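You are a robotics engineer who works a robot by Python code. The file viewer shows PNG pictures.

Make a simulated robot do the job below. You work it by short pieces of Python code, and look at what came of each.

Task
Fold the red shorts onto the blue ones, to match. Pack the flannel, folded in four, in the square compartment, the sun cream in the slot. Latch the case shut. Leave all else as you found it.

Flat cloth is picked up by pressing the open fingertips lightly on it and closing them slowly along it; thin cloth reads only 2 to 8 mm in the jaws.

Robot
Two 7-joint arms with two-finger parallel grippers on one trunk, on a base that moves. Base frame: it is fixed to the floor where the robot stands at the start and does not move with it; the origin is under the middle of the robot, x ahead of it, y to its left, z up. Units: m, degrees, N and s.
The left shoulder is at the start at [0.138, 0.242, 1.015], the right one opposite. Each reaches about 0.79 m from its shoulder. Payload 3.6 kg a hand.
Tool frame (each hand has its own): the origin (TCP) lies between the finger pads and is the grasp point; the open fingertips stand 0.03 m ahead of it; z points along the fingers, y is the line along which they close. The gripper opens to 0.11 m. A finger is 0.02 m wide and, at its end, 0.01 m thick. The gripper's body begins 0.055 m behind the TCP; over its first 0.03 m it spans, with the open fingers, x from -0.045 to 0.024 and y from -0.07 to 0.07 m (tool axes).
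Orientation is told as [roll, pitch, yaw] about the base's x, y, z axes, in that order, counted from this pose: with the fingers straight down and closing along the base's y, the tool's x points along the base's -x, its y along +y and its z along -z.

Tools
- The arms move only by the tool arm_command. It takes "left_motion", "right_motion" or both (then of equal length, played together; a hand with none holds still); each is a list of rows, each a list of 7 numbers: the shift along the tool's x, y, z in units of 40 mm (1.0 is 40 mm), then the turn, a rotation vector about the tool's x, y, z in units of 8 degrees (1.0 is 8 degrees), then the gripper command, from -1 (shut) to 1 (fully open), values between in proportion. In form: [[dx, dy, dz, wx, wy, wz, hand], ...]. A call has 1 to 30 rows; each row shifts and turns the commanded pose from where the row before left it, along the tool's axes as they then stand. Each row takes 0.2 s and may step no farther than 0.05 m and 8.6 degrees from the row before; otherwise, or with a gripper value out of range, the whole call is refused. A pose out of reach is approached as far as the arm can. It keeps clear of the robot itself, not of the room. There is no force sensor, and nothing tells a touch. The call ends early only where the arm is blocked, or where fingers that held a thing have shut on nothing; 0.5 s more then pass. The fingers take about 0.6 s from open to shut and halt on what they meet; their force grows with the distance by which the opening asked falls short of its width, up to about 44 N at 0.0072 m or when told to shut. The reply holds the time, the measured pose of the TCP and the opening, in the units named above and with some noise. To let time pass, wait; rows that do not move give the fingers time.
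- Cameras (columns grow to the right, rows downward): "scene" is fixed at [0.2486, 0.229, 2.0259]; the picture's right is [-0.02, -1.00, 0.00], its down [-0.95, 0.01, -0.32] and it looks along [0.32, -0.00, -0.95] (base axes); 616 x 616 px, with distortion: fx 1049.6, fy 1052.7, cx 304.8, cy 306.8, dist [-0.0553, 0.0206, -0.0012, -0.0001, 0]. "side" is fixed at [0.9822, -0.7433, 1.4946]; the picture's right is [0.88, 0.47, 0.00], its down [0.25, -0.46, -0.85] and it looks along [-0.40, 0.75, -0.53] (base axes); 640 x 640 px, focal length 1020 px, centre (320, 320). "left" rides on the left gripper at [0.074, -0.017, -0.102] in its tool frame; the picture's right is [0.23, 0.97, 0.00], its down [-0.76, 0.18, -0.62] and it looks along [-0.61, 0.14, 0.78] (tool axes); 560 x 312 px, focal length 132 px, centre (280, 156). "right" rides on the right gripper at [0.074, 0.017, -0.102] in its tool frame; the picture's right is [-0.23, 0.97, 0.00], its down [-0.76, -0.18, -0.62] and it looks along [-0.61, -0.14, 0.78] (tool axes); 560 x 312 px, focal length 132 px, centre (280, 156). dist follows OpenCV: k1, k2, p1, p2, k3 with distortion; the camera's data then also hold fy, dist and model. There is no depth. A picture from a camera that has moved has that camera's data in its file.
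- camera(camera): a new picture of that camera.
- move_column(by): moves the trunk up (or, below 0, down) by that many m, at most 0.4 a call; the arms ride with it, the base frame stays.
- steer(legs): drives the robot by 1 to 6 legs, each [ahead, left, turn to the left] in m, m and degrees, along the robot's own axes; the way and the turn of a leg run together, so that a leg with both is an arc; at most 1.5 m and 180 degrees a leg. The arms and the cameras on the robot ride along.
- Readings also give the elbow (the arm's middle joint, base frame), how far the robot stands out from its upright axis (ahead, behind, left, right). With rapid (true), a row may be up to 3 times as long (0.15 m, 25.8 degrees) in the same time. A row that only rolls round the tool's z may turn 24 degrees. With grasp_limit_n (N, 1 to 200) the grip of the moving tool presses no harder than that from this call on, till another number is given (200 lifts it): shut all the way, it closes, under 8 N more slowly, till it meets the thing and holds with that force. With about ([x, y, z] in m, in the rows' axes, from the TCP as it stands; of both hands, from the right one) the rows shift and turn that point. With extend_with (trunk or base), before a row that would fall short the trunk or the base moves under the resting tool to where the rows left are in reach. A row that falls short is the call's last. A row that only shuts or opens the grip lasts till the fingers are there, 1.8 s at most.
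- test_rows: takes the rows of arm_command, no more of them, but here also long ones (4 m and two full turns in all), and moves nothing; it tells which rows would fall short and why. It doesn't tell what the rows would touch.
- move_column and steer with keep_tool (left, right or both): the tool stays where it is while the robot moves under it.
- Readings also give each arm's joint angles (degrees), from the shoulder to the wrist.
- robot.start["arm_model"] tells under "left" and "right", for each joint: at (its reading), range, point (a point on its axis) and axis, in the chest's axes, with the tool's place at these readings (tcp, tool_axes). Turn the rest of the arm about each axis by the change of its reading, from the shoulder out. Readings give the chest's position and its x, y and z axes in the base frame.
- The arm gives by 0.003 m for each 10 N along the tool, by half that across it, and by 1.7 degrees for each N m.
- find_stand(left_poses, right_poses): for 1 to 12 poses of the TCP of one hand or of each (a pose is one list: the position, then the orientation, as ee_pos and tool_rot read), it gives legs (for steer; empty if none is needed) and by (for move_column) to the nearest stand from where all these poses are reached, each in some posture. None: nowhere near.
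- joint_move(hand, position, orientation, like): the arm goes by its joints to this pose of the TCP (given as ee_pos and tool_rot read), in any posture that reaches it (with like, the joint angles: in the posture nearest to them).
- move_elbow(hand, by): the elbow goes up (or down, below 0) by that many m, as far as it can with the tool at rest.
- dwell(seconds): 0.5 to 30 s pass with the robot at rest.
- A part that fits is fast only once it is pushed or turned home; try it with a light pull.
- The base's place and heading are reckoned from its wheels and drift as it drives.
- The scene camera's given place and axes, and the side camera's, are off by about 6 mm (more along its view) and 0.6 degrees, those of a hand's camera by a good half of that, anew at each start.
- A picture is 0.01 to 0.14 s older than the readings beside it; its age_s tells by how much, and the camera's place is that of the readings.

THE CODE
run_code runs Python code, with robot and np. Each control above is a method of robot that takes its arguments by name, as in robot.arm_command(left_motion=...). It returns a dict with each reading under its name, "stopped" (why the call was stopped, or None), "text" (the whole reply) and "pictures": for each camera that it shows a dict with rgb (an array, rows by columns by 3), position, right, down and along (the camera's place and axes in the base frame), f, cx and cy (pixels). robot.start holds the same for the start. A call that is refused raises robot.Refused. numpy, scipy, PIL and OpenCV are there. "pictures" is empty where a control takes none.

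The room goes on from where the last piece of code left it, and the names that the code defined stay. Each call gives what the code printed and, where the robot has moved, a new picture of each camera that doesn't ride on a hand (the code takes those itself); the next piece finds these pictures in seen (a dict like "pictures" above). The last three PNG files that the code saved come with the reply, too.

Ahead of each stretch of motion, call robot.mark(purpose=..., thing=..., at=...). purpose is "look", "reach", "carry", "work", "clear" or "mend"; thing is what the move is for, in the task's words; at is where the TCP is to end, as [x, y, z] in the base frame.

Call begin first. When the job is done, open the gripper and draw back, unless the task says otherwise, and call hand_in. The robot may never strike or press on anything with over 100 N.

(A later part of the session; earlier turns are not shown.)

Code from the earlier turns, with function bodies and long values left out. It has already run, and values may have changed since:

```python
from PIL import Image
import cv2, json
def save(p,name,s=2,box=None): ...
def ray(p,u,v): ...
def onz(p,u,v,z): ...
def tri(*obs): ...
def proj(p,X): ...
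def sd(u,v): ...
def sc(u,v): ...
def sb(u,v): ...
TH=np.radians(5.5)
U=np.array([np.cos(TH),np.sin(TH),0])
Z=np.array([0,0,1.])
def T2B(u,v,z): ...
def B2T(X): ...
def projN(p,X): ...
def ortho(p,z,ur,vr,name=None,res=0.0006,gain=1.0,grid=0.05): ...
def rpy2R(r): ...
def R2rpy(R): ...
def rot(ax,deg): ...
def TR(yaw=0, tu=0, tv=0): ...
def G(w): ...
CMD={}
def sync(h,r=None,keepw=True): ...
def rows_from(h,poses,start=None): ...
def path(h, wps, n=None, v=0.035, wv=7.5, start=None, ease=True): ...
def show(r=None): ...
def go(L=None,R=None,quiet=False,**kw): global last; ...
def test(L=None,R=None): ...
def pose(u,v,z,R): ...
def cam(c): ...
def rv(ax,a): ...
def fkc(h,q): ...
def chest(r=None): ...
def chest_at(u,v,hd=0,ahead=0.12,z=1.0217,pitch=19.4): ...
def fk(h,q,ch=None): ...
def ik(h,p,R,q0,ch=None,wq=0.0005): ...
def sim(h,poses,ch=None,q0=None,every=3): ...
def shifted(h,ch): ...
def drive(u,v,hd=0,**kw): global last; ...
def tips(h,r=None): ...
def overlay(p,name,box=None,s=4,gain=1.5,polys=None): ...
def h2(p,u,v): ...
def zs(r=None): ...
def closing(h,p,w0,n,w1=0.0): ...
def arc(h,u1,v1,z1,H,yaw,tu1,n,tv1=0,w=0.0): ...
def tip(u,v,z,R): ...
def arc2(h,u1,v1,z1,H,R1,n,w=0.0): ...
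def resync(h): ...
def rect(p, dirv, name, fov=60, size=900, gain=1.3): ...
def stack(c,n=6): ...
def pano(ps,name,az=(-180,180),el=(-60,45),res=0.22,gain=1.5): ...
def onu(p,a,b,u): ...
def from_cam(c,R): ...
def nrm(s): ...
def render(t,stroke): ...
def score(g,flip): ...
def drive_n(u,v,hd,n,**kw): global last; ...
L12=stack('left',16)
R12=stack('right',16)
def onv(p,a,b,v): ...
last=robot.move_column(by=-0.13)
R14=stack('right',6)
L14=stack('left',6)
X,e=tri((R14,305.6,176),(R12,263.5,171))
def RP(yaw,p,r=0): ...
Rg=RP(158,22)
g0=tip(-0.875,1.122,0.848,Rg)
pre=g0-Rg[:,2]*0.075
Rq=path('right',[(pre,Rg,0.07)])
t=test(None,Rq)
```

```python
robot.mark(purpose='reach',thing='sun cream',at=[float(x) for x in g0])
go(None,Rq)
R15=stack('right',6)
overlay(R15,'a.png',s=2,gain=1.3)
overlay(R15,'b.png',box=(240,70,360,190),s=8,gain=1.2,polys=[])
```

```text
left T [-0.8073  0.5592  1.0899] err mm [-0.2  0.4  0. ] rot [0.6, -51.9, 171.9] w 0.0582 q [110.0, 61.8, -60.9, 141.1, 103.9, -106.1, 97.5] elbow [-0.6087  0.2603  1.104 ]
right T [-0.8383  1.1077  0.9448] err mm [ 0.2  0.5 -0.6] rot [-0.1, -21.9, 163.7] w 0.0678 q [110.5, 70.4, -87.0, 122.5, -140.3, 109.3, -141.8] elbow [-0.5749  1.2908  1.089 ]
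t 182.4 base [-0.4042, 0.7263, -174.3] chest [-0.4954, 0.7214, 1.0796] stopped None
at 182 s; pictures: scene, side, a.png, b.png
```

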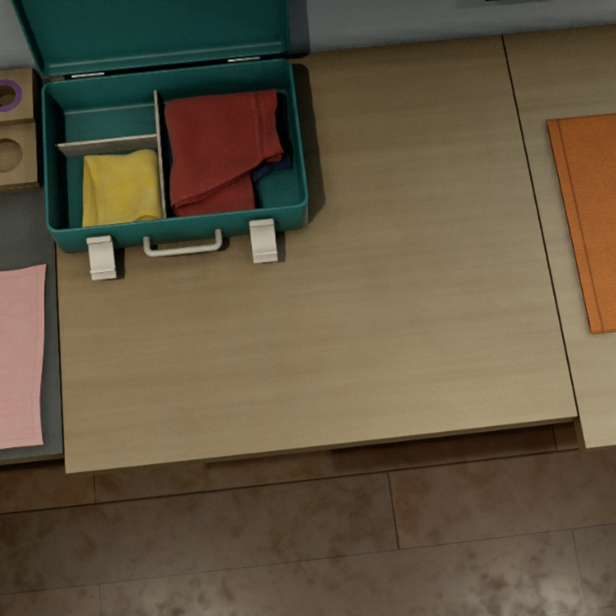

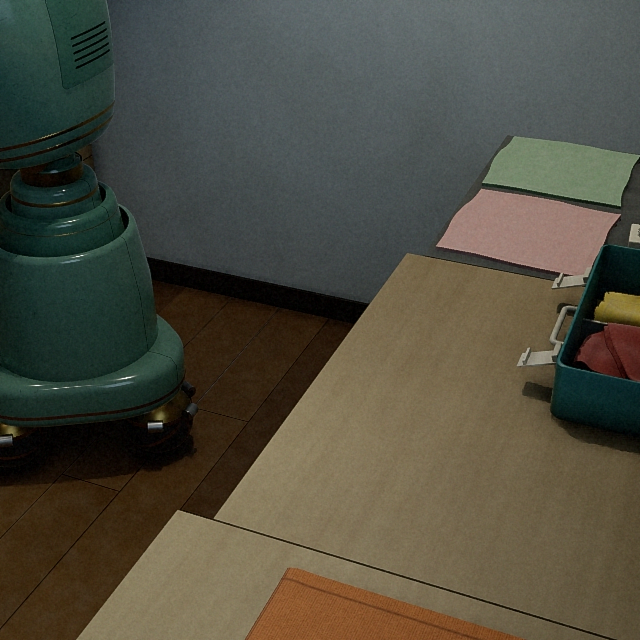

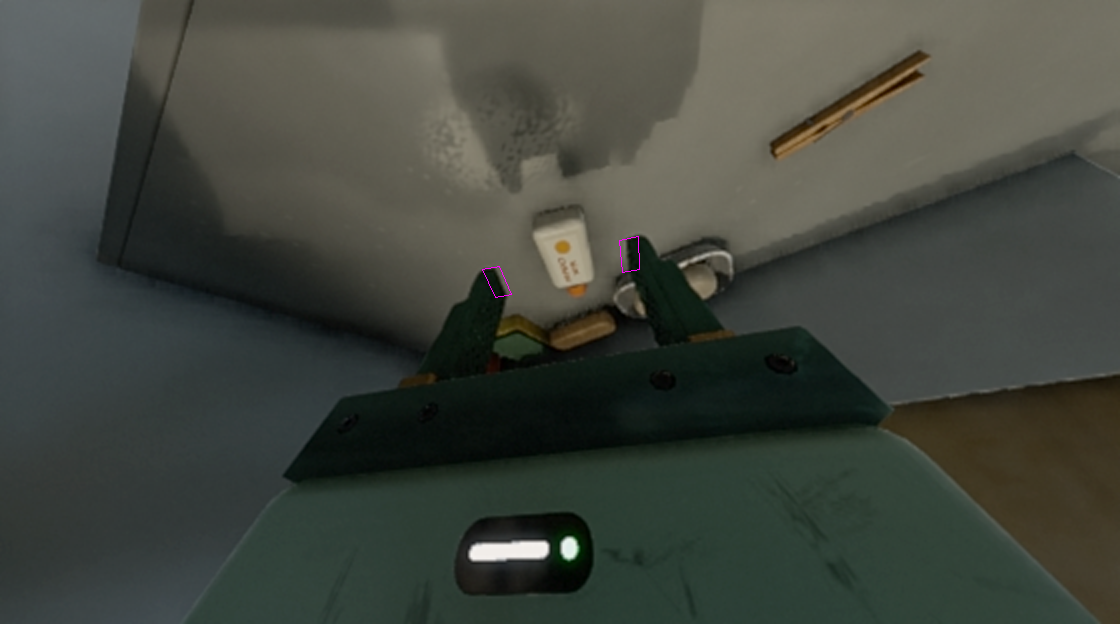

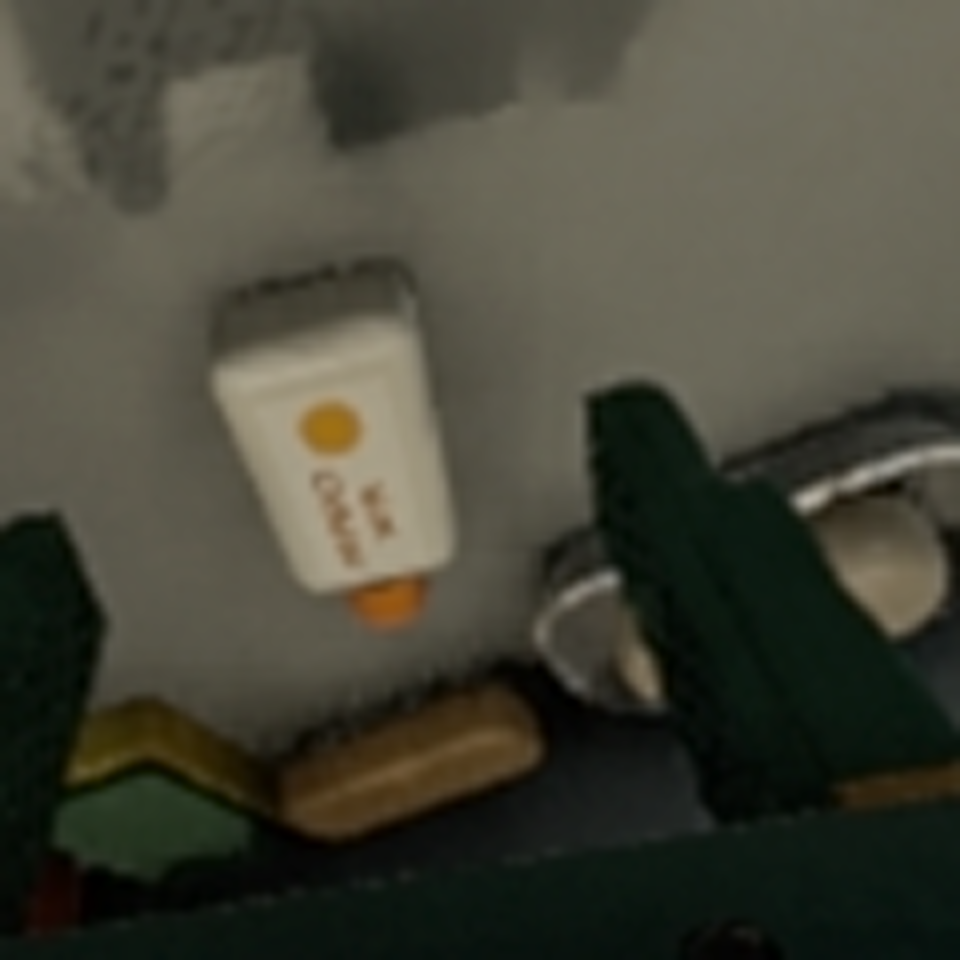

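```python
def b15(x,y): return (R15,240+(x+.5)/8-.5,70+(y+.5)/8-.5)
def b14(x,y): return (R14,260+(x+.5)/10-.5,120+(y+.5)/10-.5)
def l14(x,y): return (L14,(x+.5)/8-.5,(y+.5)/8-.5)
for nm,obs in [('sun',[b15(331,428),b14(440,410)]),('cap',[b15(388,600),l14(520,135)]),('corner',[b15(452,560),l14(505,110),b14(520,527)]),
  ('pegA',[h2(R15,774,152),h2(R14,717,282)]),('pegB',[h2(R15,926,56),h2(R14,769,252)]),('wallcorner',[h2(R15,1074,152),h2(R14,896,295)]),('wallcorner3',[h2(R15,1074,152),h2(R14,896,295),h2(L14,477,133)])]:
    X,e=tri(*obs);print(nm,B2T(X).round(4),np.round(e,4))
# plane sweep between R14 and R15 on the counter texture
def ortho_g(p,z,ur,vr,res=0.001):
    return cv2.cvtColor(ortho(p,z,ur,vr,None,res,1.0,0),cv2.COLOR_RGB2GRAY).astype(np.float32)
for nm,ur,vr in [('peg',(-0.94,-0.88),(0.88,0.99)),('tube',(-0.96,-0.88),(1.11,1.17))]:
    out=[]
    for z in np.arange(0.80,0.89,0.005):
        a=ortho_g(R14,z,ur,vr);b=ortho_g(R15,z,ur,vr)
        out.append((round(z,3),round(float(np.corrcoef(a.ravel(),b.ravel())[0,1]),2)))
    print(nm,out)
```

```text
sun [-0.8859  1.1288  0.8625] [0.0018 0.0018]
cap [-0.9544  1.1579  0.8478] [0.0046 0.0046]
corner [-0.9426  1.131   0.8573] [0.0022 0.0087 0.0071]
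pegA [-0.9553  0.9606  0.8066] [0.0003 0.0003]
pegB [-0.9279  0.892   0.8227] [0.0015 0.0015]
wallcorner [-1.1406  0.7196  0.8043] [0.0029 0.0029]
wallcorner3 [-1.0841  0.7611  0.8368] [0.006  0.0102 0.0049]
peg [(np.float64(0.8), -0.33), (np.float64(0.805), -0.15), (np.float64(0.81), 0.18), (np.float64(0.815), 0.24), (np.float64(0.82), 0.16), (np.float64(0.825), 0.07), (np.float64(0.83), 0.01), (np.float64(0.835), -0.03), (np.float64(0.84), -0.05), (np.float64(0.845), -0.06), (np.float64(0.85), -0.05), (np.float64(0.855), -0.05), (np.float64(0.86), -0.03), (np.float64(0.865), -0.01), (np.float64(0.87), 0.02), (np.float64(0.875), 0.06), (np.float64(0.88), 0.03), (np.float64(0.885), -0.04)]
tube [(np.float64(0.8), 0.67), (np.float64(0.805), 0.66), (np.float64(0.81), 0.64), (np.float64(0.815), 0.61), (np.float64(0.82), 0.59), (np.float64(0.825), 0.57), (np.float64(0.83), 0.54), (np.float64(0.835), 0.54), (np.float64(0.84), 0.59), (np.float64(0.845), 0.66), (np.float64(0.85), 0.74), (np.float64(0.855), 0.79), (np.float64(0.86), 0.82), (np.float64(0.865), 0.81), (np.float64(0.87), 0.79), (np.float64(0.875), 0.78), (np.float64(0.88), 0.79), (np.float64(0.885), 0.81)]
at 182 s; pictures: none, as the robot has not moved
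```

```python
ims=[]
for z in (0.81,0.84):
    row=[ortho(p,z,(-1.17,-0.66),(0.70,1.45),None,0.0012,1.5) for p in (R14,R15,L14)]
    ims.append(np.hstack(row))
Image.fromarray(np.vstack(ims)).save('a.png')
# scale match on the tube with free shift
for z in np.arange(0.80,0.89,0.01):
    c14=B2T(onz(*b14(450,450),z));
    a=ortho_g(R14,z,(c14[0]-0.05,c14[0]+0.055),(c14[1]-0.033,c14[1]+0.04),0.0005)
    b=ortho_g(R15,z,(c14[0]-0.08,c14[0]+0.085),(c14[1]-0.063,c14[1]+0.07),0.0005)
    b=cv2.GaussianBlur(b,(0,0),2)
    m=cv2.matchTemplate(b,a,cv2.TM_CCOEFF_NORMED);_,mx,_,loc=cv2.minMaxLoc(m)
    print(round(z,3),round(mx,3),(np.array(loc)-60)*0.5)
```

```text
0.8 0.874 [-14.5  -1.5]
0.81 0.904 [-12.5  -1. ]
0.82 0.935 [-10.5  -1.5]
0.83 0.962 [-8. -2.]
0.84 0.98 [-5.5 -3.5]
0.85 0.985 [-3.  -4.5]
0.86 0.975 [-0.5 -5.5]
0.87 0.944 [ 1.5 -6.5]
0.88 0.894 [ 4. -7.]
at 182 s; pictures: a.png
```

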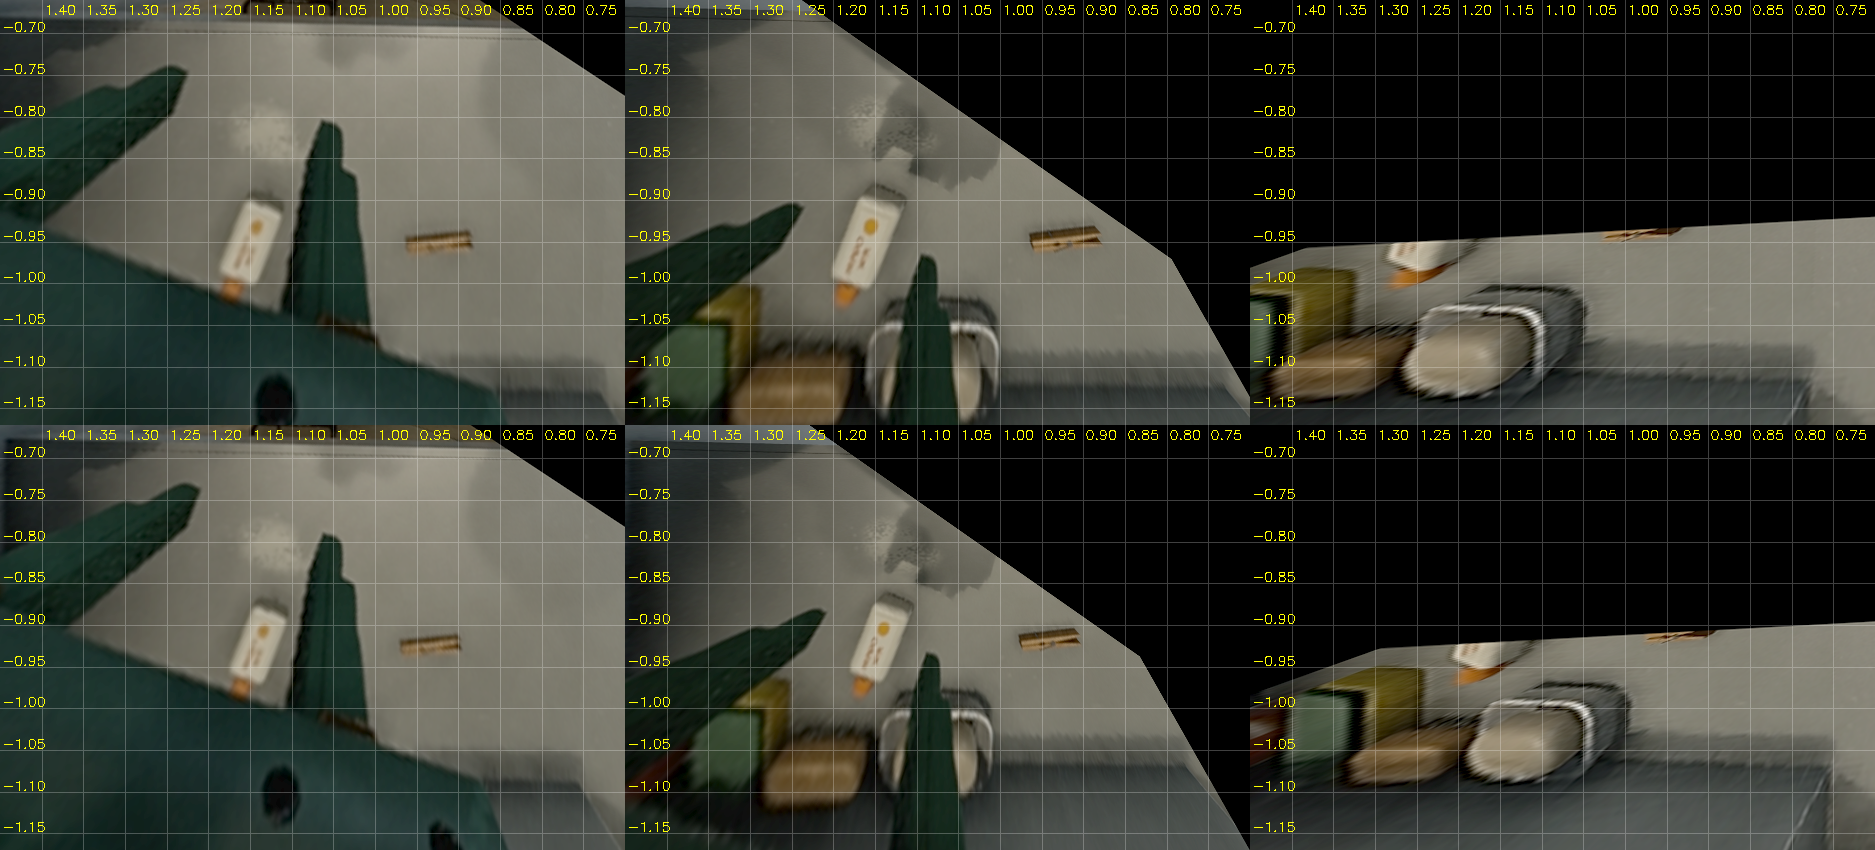

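```python
ortho(R15,0.848,(-0.99,-0.84),(1.07,1.21),'a.png',0.00016,1.3,0.01)
top=B2T(onz(*b15(312,348),0.848));print(top)
for z in (0.82,0.825,0.83): print(z,B2T(onz(*b15(312,275),z)))
```

```text
[-0.8756  1.1265  0.848 ]
0.82 [-0.8808  1.1274  0.82  ]
0.825 [-0.8773  1.1255  0.825 ]
0.83 [-0.8738  1.1236  0.83  ]
at 182 s; pictures: a.png
```

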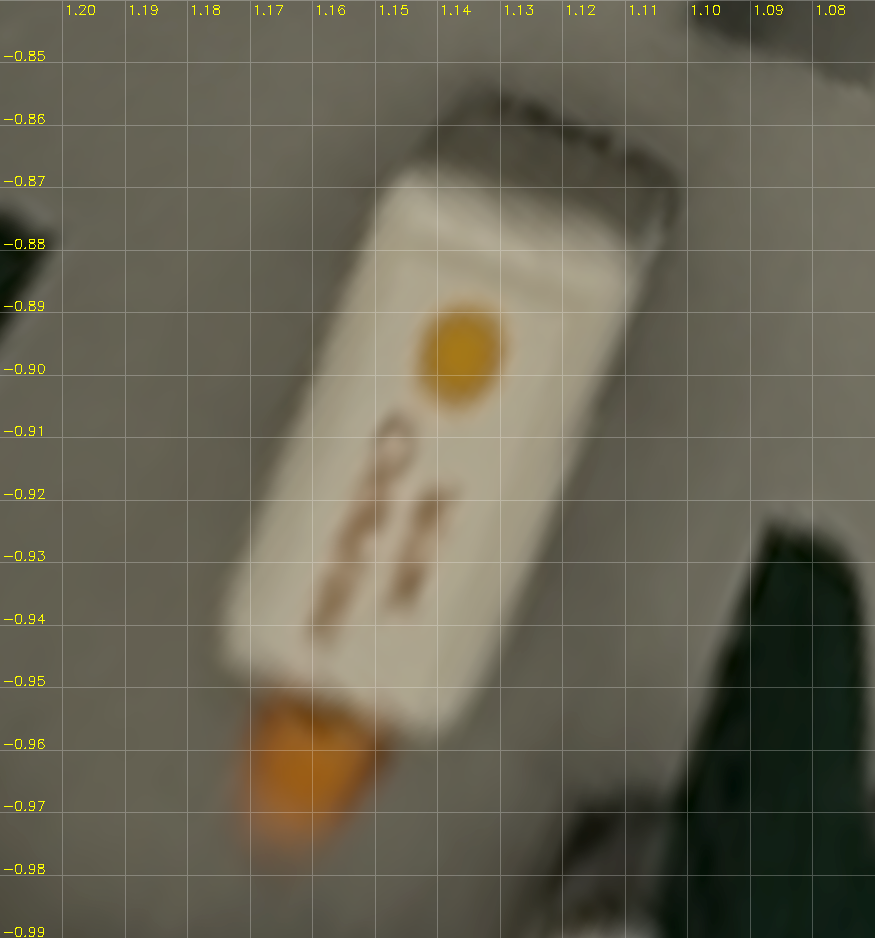

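```python
Rg=RP(159,22)
g0=tip(-0.8917,1.135,0.835,Rg)
robot.mark(purpose='reach',thing='sun cream',at=[float(x) for x in g0])
go(None,path('right',[(g0-Rg[:,2]*0.028,Rg,0.066)],v=0.022))
R16=stack('right',6)
overlay(R16,'a.png',box=(220,60,360,190),s=7,gain=1.2)
for z in np.arange(0.835,0.865,0.003):
    c14=B2T(onz(*b15(340,460),z));
    a=ortho_g(R15,z,(c14[0]-0.055,c14[0]+0.035),(c14[1]-0.028,c14[1]+0.035),0.0005)
    b=ortho_g(R16,z,(c14[0]-0.075,c14[0]+0.055),(c14[1]-0.048,c14[1]+0.055),0.0005)
    b=cv2.GaussianBlur(b,(0,0),1)
    m=cv2.matchTemplate(b,a,cv2.TM_CCOEFF_NORMED);_,mx,_,loc=cv2.minMaxLoc(m)
    print(round(z,3),round(mx,3),(np.array(loc)-40)*0.5)
ortho(R16,0.848,(-0.99,-0.84),(1.07,1.21),'b.png',0.00016,1.3,0.01)
```

```text
left T [-0.8073  0.5591  1.0899] err mm [-0.2  0.3  0. ] rot [0.6, -51.9, 171.9] w 0.0582 q [110.0, 61.8, -60.9, 141.1, 103.9, -106.1, 97.5] elbow [-0.6087  0.2603  1.104 ]
right T [-0.8716  1.1277  0.8886] err mm [-0.2  0.5 -0.2] rot [-0.3, -21.8, 164.2] w 0.0678 q [102.5, 68.8, -88.7, 114.4, -141.4, 97.6, -141.0] elbow [-0.5834  1.2867  1.069 ]
t 184.0 base [-0.4042, 0.7263, -174.3] chest [-0.4953, 0.7214, 1.0796] stopped None
0.835 0.832 [-2.5  5. ]
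0.838 0.839 [-2.  4.]
0.841 0.844 [-1.5  3. ]
0.844 0.849 [-1.5  2.5]
0.847 0.852 [-1.   1.5]
0.85 0.853 [-0.5  0.5]
0.853 0.85 [ 0.  -0.5]
0.856 0.845 [ 0. -1.]
0.859 0.839 [ 0.5 -2. ]
0.862 0.831 [ 1.  -2.5]
0.865 0.823 [ 1. -3.]
at 184 s; pictures: scene, side, a.png, b.png
```

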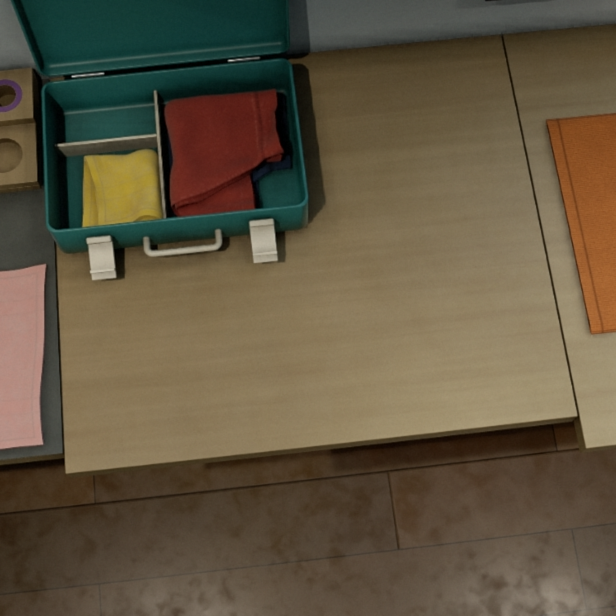

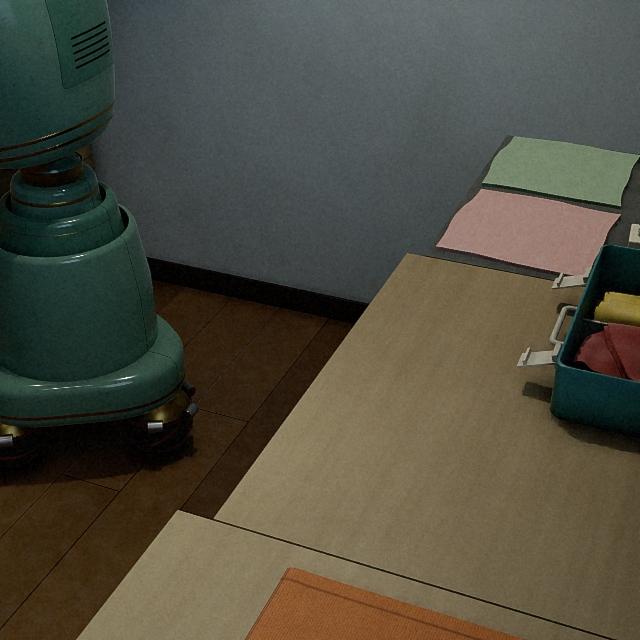

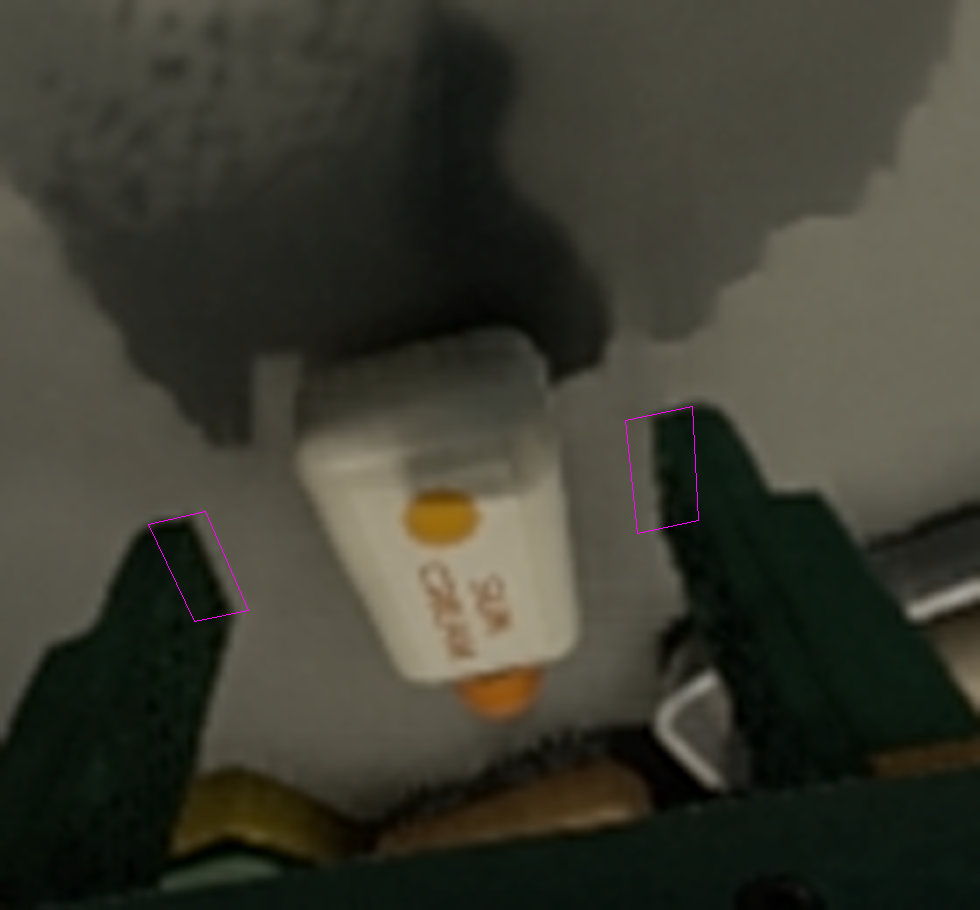

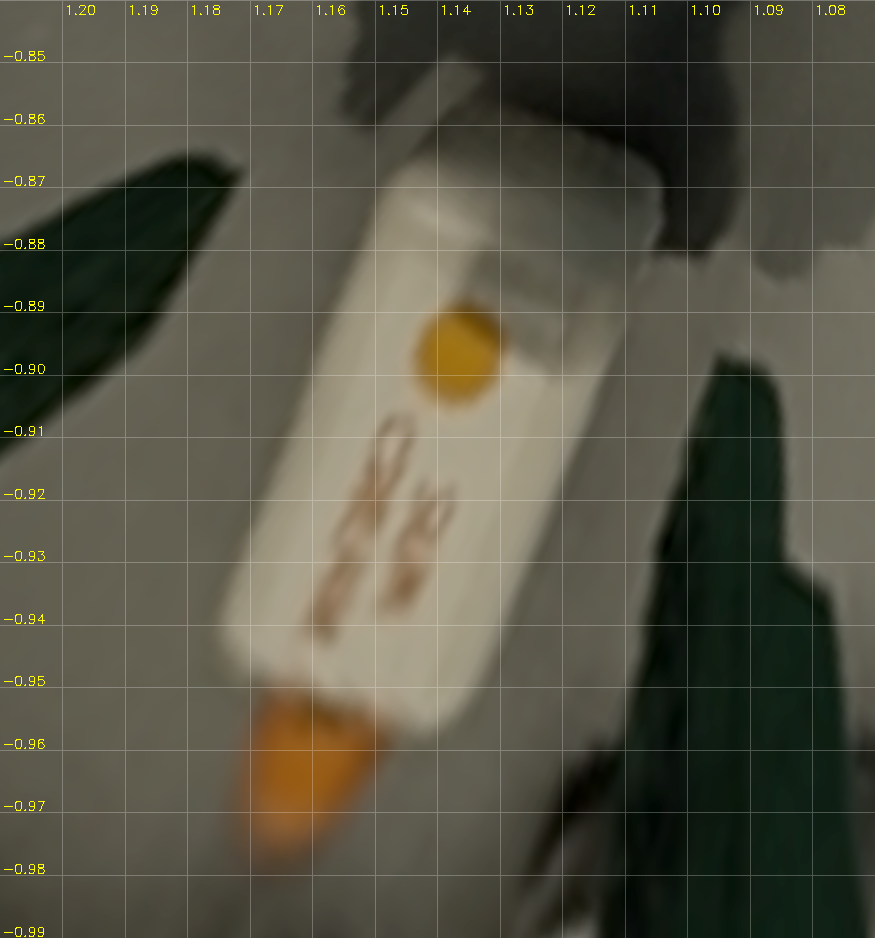

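```python
go(None,path('right',[(g0+Z*0.0005,Rg,0.064)],v=0.012))
print(zs())
if zs()[1]<2:
    go(None,[(CMD['right'][0],Rg,0.0)],grasp_limit_n=35)
    print(last['text'][:600])
    R17=stack('right',4);overlay(R17,'a.png',box=(220,60,360,190),s=7,gain=1.2)
```

```text
left T [-0.8072  0.559   1.0899] err mm [-0.1  0.3  0. ] rot [0.6, -51.9, 171.9] w 0.0582 q [110.0, 61.8, -60.9, 141.1, 103.9, -106.1, 97.5] elbow [-0.6087  0.2603  1.104 ]
right T [-0.881   1.1314  0.8632] err mm [ 0.2  0.4 -0.1] rot [-0.3, -22.1, 164.6] w 0.065 q [99.1, 67.8, -89.3, 111.8, -142.3, 92.9, -139.6] elbow [-0.5885  1.2844  1.0599]
t 185.2 base [-0.4042, 0.7263, -174.3] chest [-0.4953, 0.7214, 1.0796] stopped None
[np.float64(0.0), np.float64(-0.1)]
left T [-0.8073  0.5591  1.0899] err mm [-0.2  0.3  0. ] rot [0.6, -51.9, 171.9] w 0.0582 q [110.0, 61.8, -60.9, 141.1, 103.9, -106.1, 97.5] elbow [-0.6087  0.2603  1.104 ]
right T [-0.8807  1.1312  0.8631] err mm [ 0.5  0.2 -0.2] rot [0.0, -21.8, 164.5] w 0.043 q [99.0, 67.9, -89.1, 111.7, -141.8, 92.8, -139.7] elbow [-0.5875  1.2851  1.06  ]
t 186.2 base [-0.4042, 0.7263, -174.3] chest [-0.4954, 0.7214, 1.0796] stopped None
clock: 186.2
left_ee_pos: [-0.8572, 0.4791, 1.0899]
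left_tool_rot: [0.6, -51.9, 171.9]
left_gripper_width: 0.0582
left_joint angles: [110.0, 61.8, -60.9, 141.1, 103.9, -106.1, 97.5]
left_elbow: [-0.6309, 0.2008, 1.104]
right_ee_pos: [-0.9851, 1.0416, 0.8631]
right_tool_rot: [0.0, -21.8, 164.5]
right_gripper_width: 0.043
right_joint angles: [99.0, 67.9, -89.1, 111.7, -141.8, 92.8, -139.7]
right_elbow: [-0.708, 1.2229, 1.06]
right joints allow a turn about the tool's z of: [330.0, -40.0]
trunk travel left (down, up): [-0.193, 0.57]
robot x, y, heading: [-0.4042, 0.7263, -174.3]
stands out: [0.58
at 186 s; pictures: scene, side, a.png
```

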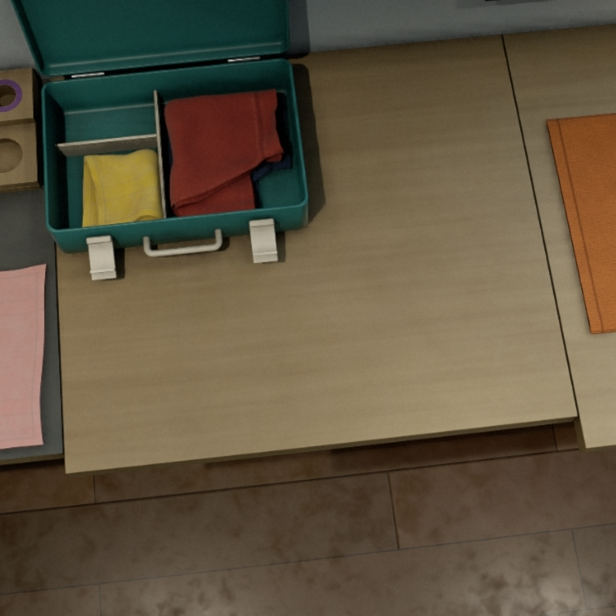

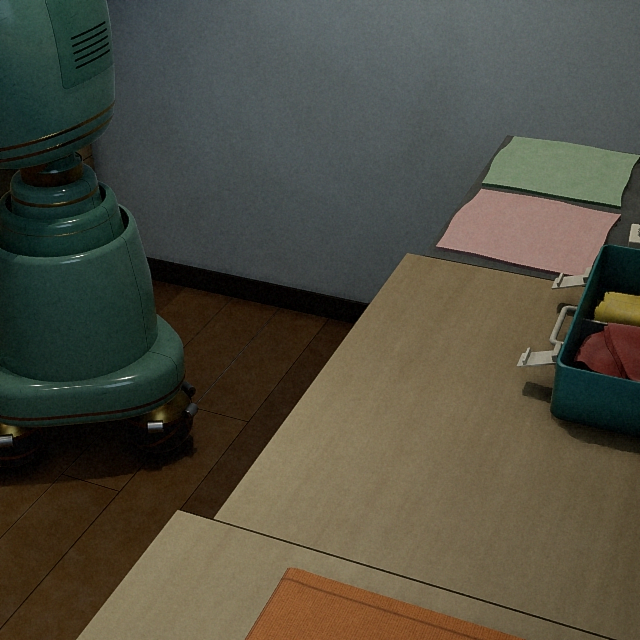

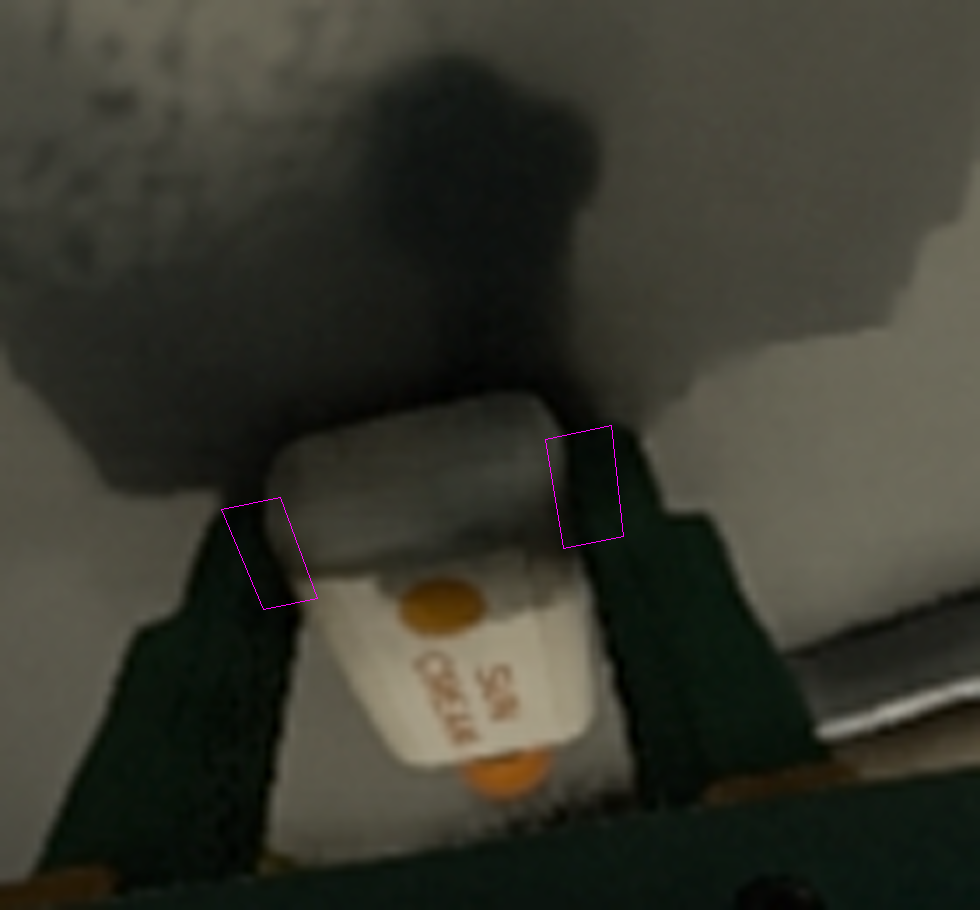

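```python
for nm in ['L4','L5','L6','L11']:
    p=globals()[nm];print(nm,B2T(p['position']).round(3))
ims=[rect(globals()[nm],T2B(1.03,0.29,0.98)-globals()[nm]['position'],None,fov=70,size=700,gain=1.6) for nm in ['L4','L5','L6','L11']]
Image.fromarray(np.vstack([np.hstack(ims[:2]),np.hstack(ims[2:])])).save('a.png')
print(last['text'])
```

```text
L4 [0.705 0.379 1.079]
L5 [0.701 0.698 1.079]
L6 [0.726 0.734 0.863]
L11 [0.648 0.836 1.623]
clock: 186.2
left_ee_pos: [-0.8572, 0.4791, 1.0899]
left_tool_rot: [0.6, -51.9, 171.9]
left_gripper_width: 0.0582
left_joint angles: [110.0, 61.8, -60.9, 141.1, 103.9, -106.1, 97.5]
left_elbow: [-0.6309, 0.2008, 1.104]
right_ee_pos: [-0.9851, 1.0416, 0.8631]
right_tool_rot: [0.0, -21.8, 164.5]
right_gripper_width: 0.043
right_joint angles: [99.0, 67.9, -89.1, 111.7, -141.8, 92.8, -139.7]
right_elbow: [-0.708, 1.2229, 1.06]
right joints allow a turn about the tool's z of: [330.0, -40.0]
trunk travel left (down, up): [-0.193, 0.57]
robot x, y, heading: [-0.4042, 0.7263, -174.3]
stands out: [0.58, 0.31, 0.58, 0.59]
chest position: [-0.4954, 0.7214, 1.0796]
chest axes: [[-0.9608, -0.0953, -0.2603], [0.0987, -0.9951, 0.0], [-0.259, -0.0256, 0.9655]]
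at 186 s; pictures: a.png
```

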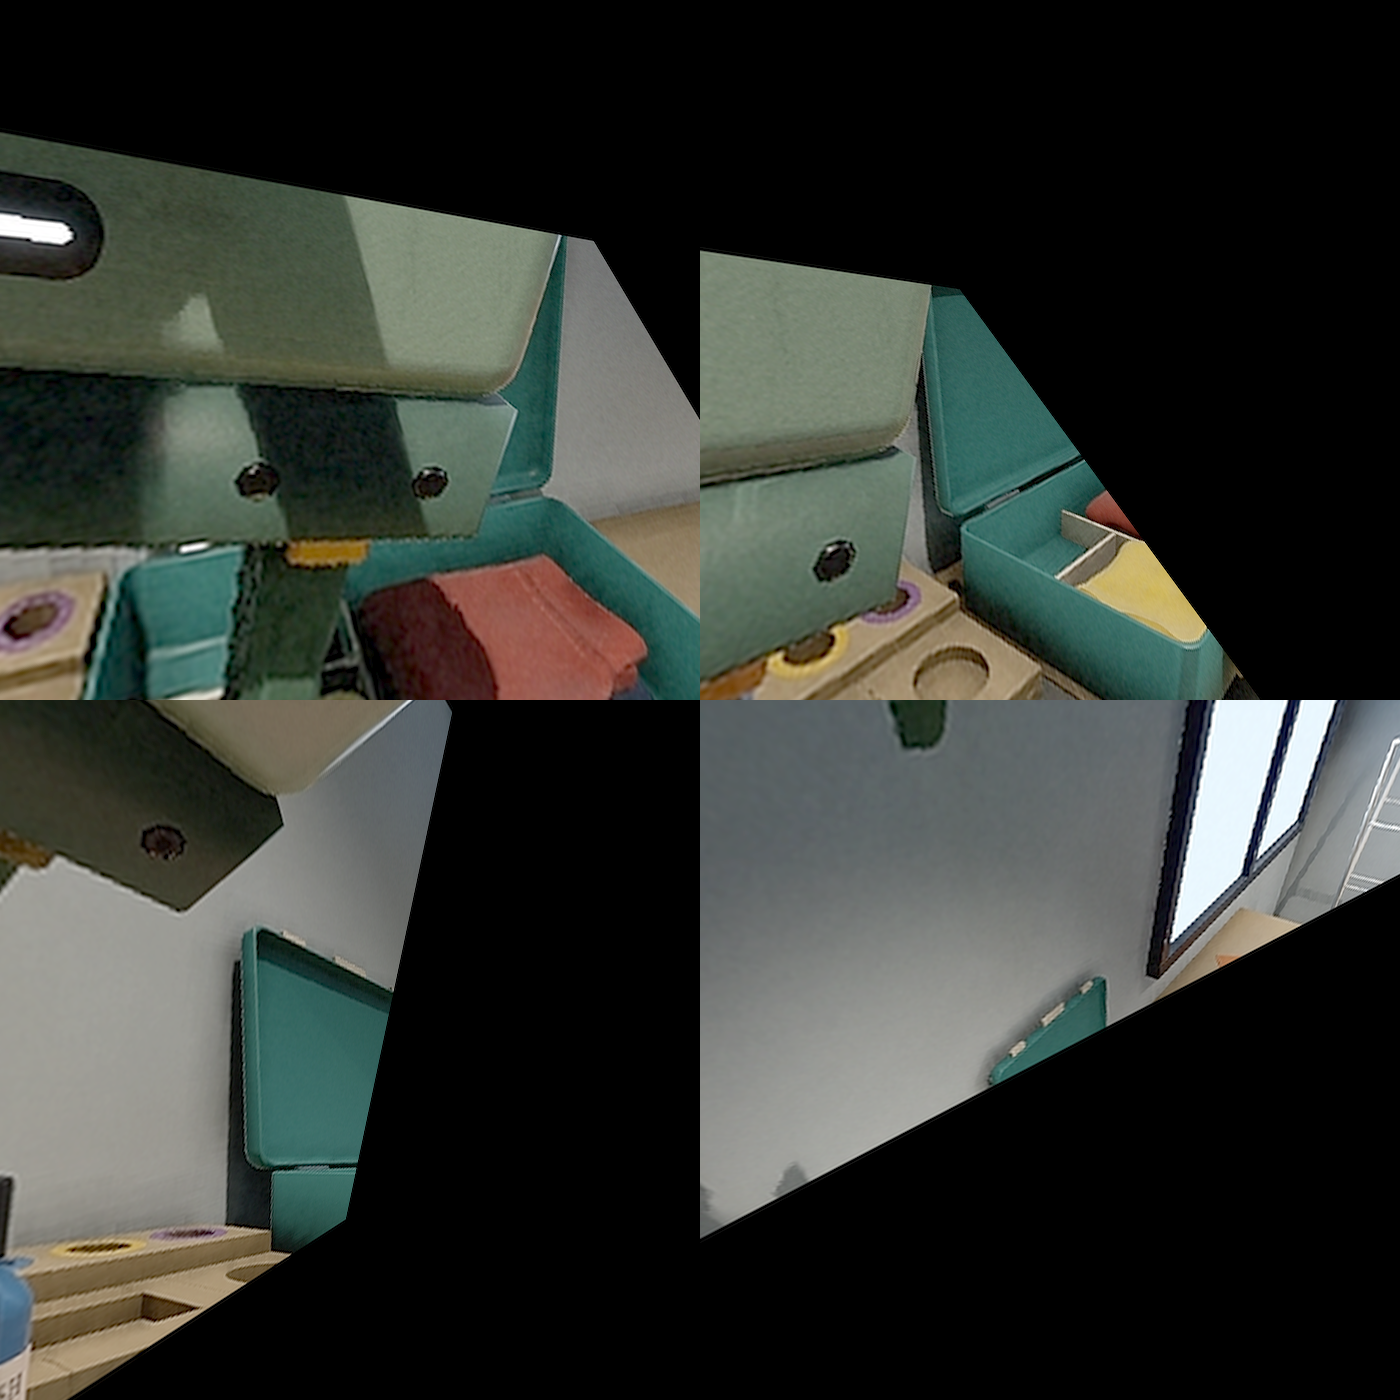

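```python
print(B2T(L12['position']),B2T(R12['position']))
ims=[np.clip(255*(cv2.resize(p['rgb'],None,fx=2,fy=2,interpolation=cv2.INTER_CUBIC)/255.)**(1/1.4),0,255).astype(np.uint8) for p in (L12,R12)]
Image.fromarray(np.vstack(ims)).save('a.png')
Image.fromarray(np.hstack([ortho(p,0.825,(-1.3,0.7),(-0.7,1.5),None,0.003,1.5,0.2) for p in (L12,R12)])).save('b.png')
```

```text
[-0.2035  0.1152  1.6235] [-0.2143  0.6167  1.6955]
at 186 s; pictures: a.png, b.png
```

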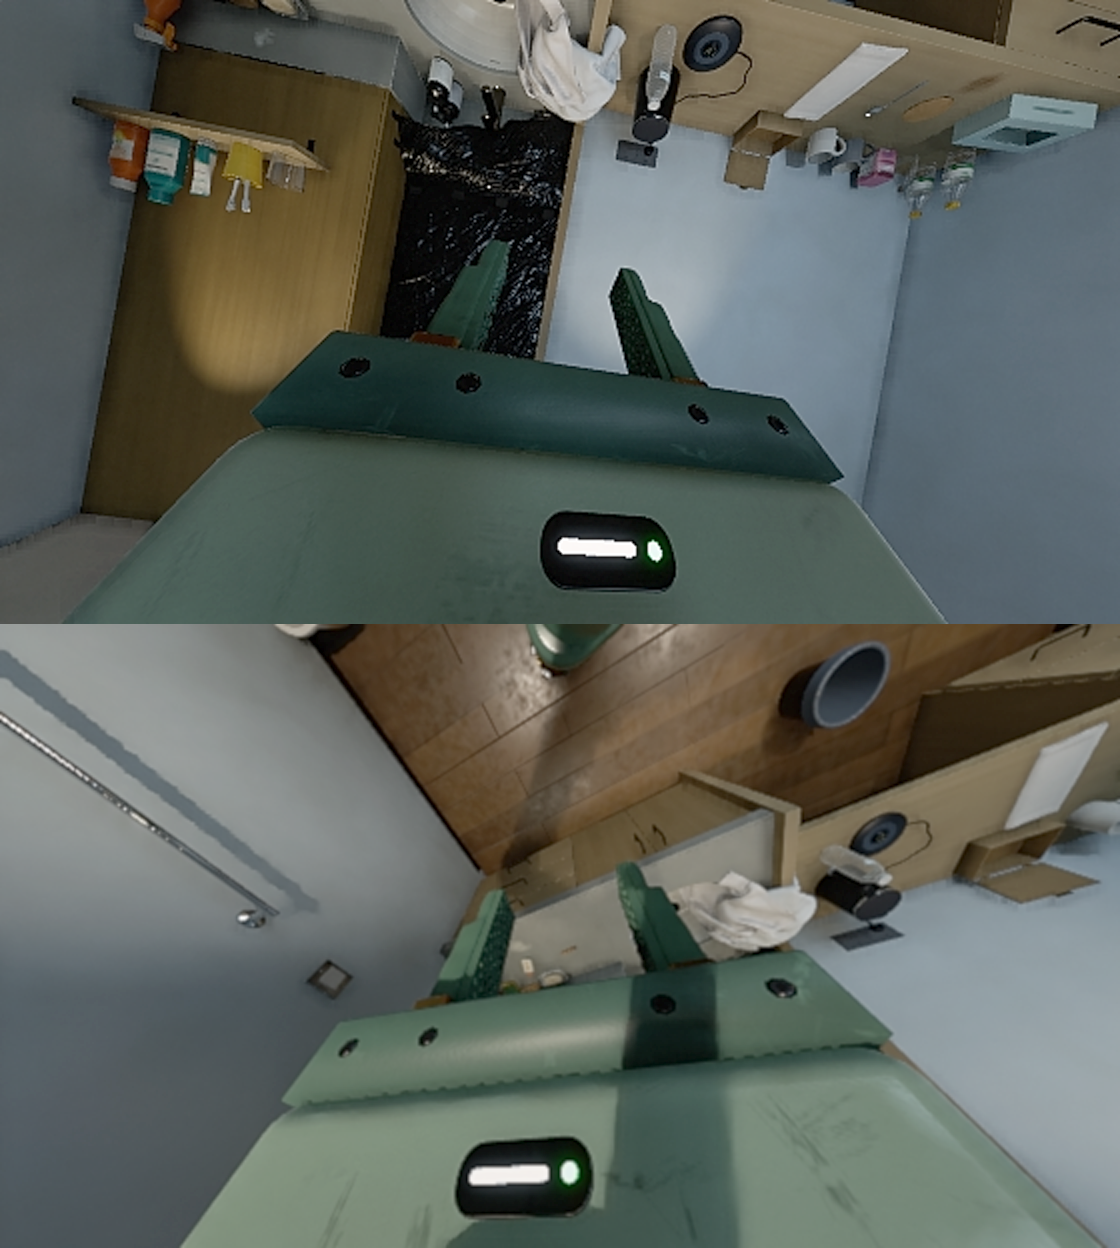

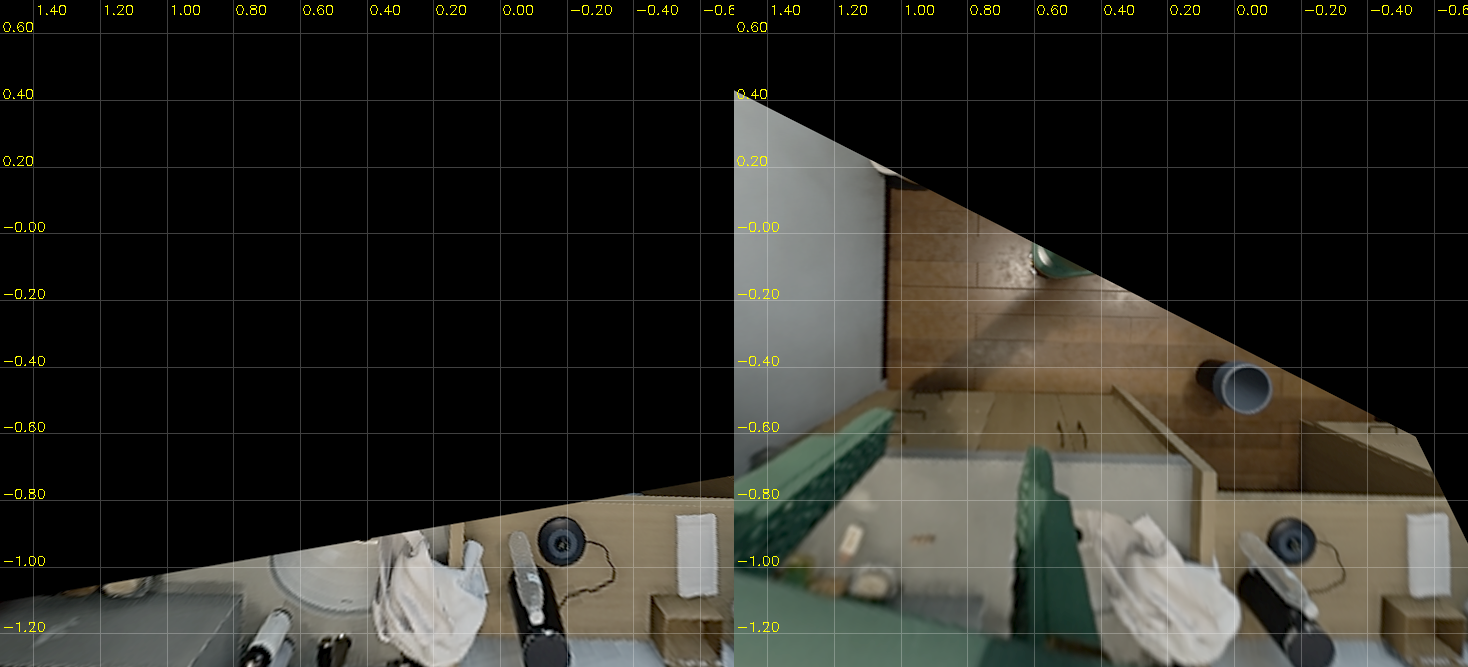

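```python
Rf=TR(-90,15,0)
hd=last['robot x, y, heading'][2]-np.degrees(TH)
Rc=rot(Z,hd)@Rf
bx=np.array(last['robot x, y, heading'][:2]+[0.0])
pc=bx+rot(Z,hd+np.degrees(TH))@np.array([0.46,-0.14,0])+Z*1.06
p0=CMD['right'][0]
Rq=path('right',[(p0+Z*0.05+U*0.01,Rg,0.0),(pc,Rc,0.0)],v=0.03,wv=7)
sim('right',Rq);t=test(None,Rq)
```

```text
0 [-0.8787  1.1313  0.8783] [ 101.   68.  -89.  112. -141.   95. -141.] err 0.0 0.0 elb [-0.59  1.29  1.06]
3 [-0.8603  1.1239  0.9462] [ 109.   69.  -85.  115. -138.  108. -137.] err 0.0 0.0 elb [-0.58  1.29  1.09]
6 [-0.8403  1.083   0.9998] [ 114.   65.  -81.  117. -137.  121. -119.] err 0.0 0.0 elb [-0.6   1.28  1.11]
9 [-0.8185  1.0085  1.0404] [ 117.   54.  -75.  119. -136.  132.  -94.] err 0.0 0.0 elb [-0.64  1.24  1.12]
12 [-0.7962  0.9138  1.0592] [ 115.   38.  -68.  118. -138.  140.  -66.] err 0.0 0.0 elb [-0.7   1.18  1.13]
13 [-0.7932  0.9001  1.06  ] [ 115.   35.  -68.  118. -139.  140.  -62.] err 0.0 0.0 elb [-0.71  1.17  1.13]
every row is in reach
at 186 s; pictures: scene, side
```

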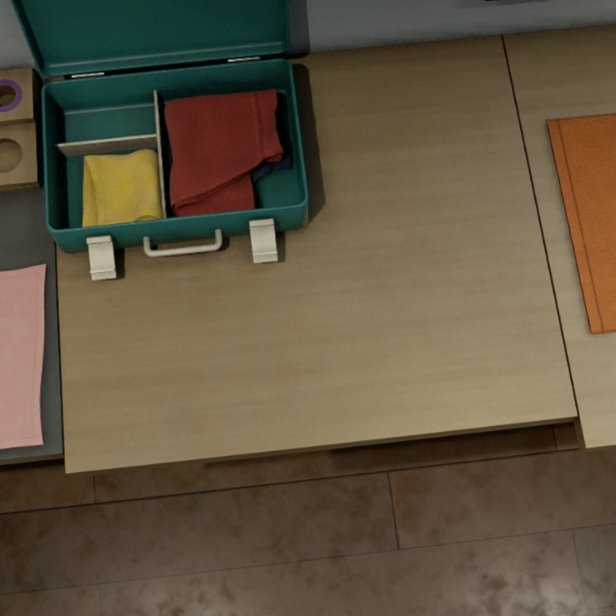

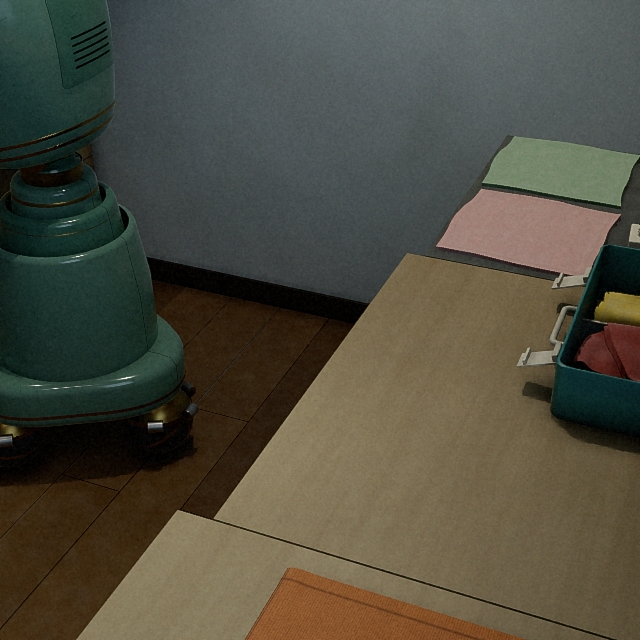

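```python
robot.mark(purpose='carry',thing='sun cream',at=[float(x) for x in tip(0.958,0.415,0.83,Rf)])
go(None,Rq)
R18=stack('right',4);overlay(R18,'a.png',box=(220,60,360,190),s=7,gain=1.2);overlay(R18,'b.png',s=2,gain=1.3,polys=[])
L18=stack('left',3);overlay(L18,'c.png',s=2,gain=1.3,polys=[])
```

```text
STOPPED clock: 188.8
left_ee_pos: [-0.8571, 0.479, 1.0898]
left_tool_rot: [0.6, -51.9, 171.9]
left_gripper_width: 0.0582
left_joint angles: [110.0, 61.8, -60.9, 141.1, 103.9, -106.1, 97.5]
left_elbow: [-0.6309, 0.2008, 1.104]
right_ee_pos: [-0.9216, 0.9538, 1.0283]
right_tool_rot: [12.9, -10.3, 120.6]
right_gripper_width: 0.0115
right_joint angles: [116.3, 58.4, -76.4, 118.6, -135.9, 128.9, -103.1]
right_elbow: [-0.7441, 1.192, 1.1181]
right joints allow a turn about the tool's z of: [290.0, -80.0]
trunk travel left (down, up): [-0.193, 0.57]
robot x, y, heading: [-0.4042, 0.7263, -174.3]
stands out: [0.53, 0.31, 0.58, 0.56]
chest position: [-0.4953, 0.7212, 1.0796]
chest axes: [[-0.9608, -0.0953, -0.2602], [0.0987, -0.9951, -0.0001], [-0.2589, -0.0258, 0.9655]]
stopped in row 10 (right hand): the held thing left the tool; the commanded pose is now the measured one
left T [-0.8072  0.5589  1.0898] err mm [-0.1  0.2 -0.1] rot [0.6, -51.9, 171.9] w 0.0582 q [110.0, 61.8, -60.9, 141.1, 103.9, -106.1, 97.5] elbow [-0.6087  0.2603  1.104 ]
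right T [-0.8259  1.0377  1.0283] err mm [-32.7 137.6 -31.7] rot [12.9, -10.3, 120.6] w 0.0115 q [116.3, 58.4, -76.4, 118.6, -135.9, 128.9, -103.1] elbow [-0.6264  1.2578  1.1181]
t 188.8 base [-0.4042, 0.7263, -174.3] chest [-0.4953, 0.7212, 1.0796] stopped stopped in row 10 (right hand): the held thing left the tool; the commanded pose is now the measured one
at 189 s; pictures: scene, side, a.png, b.png, c.png
```

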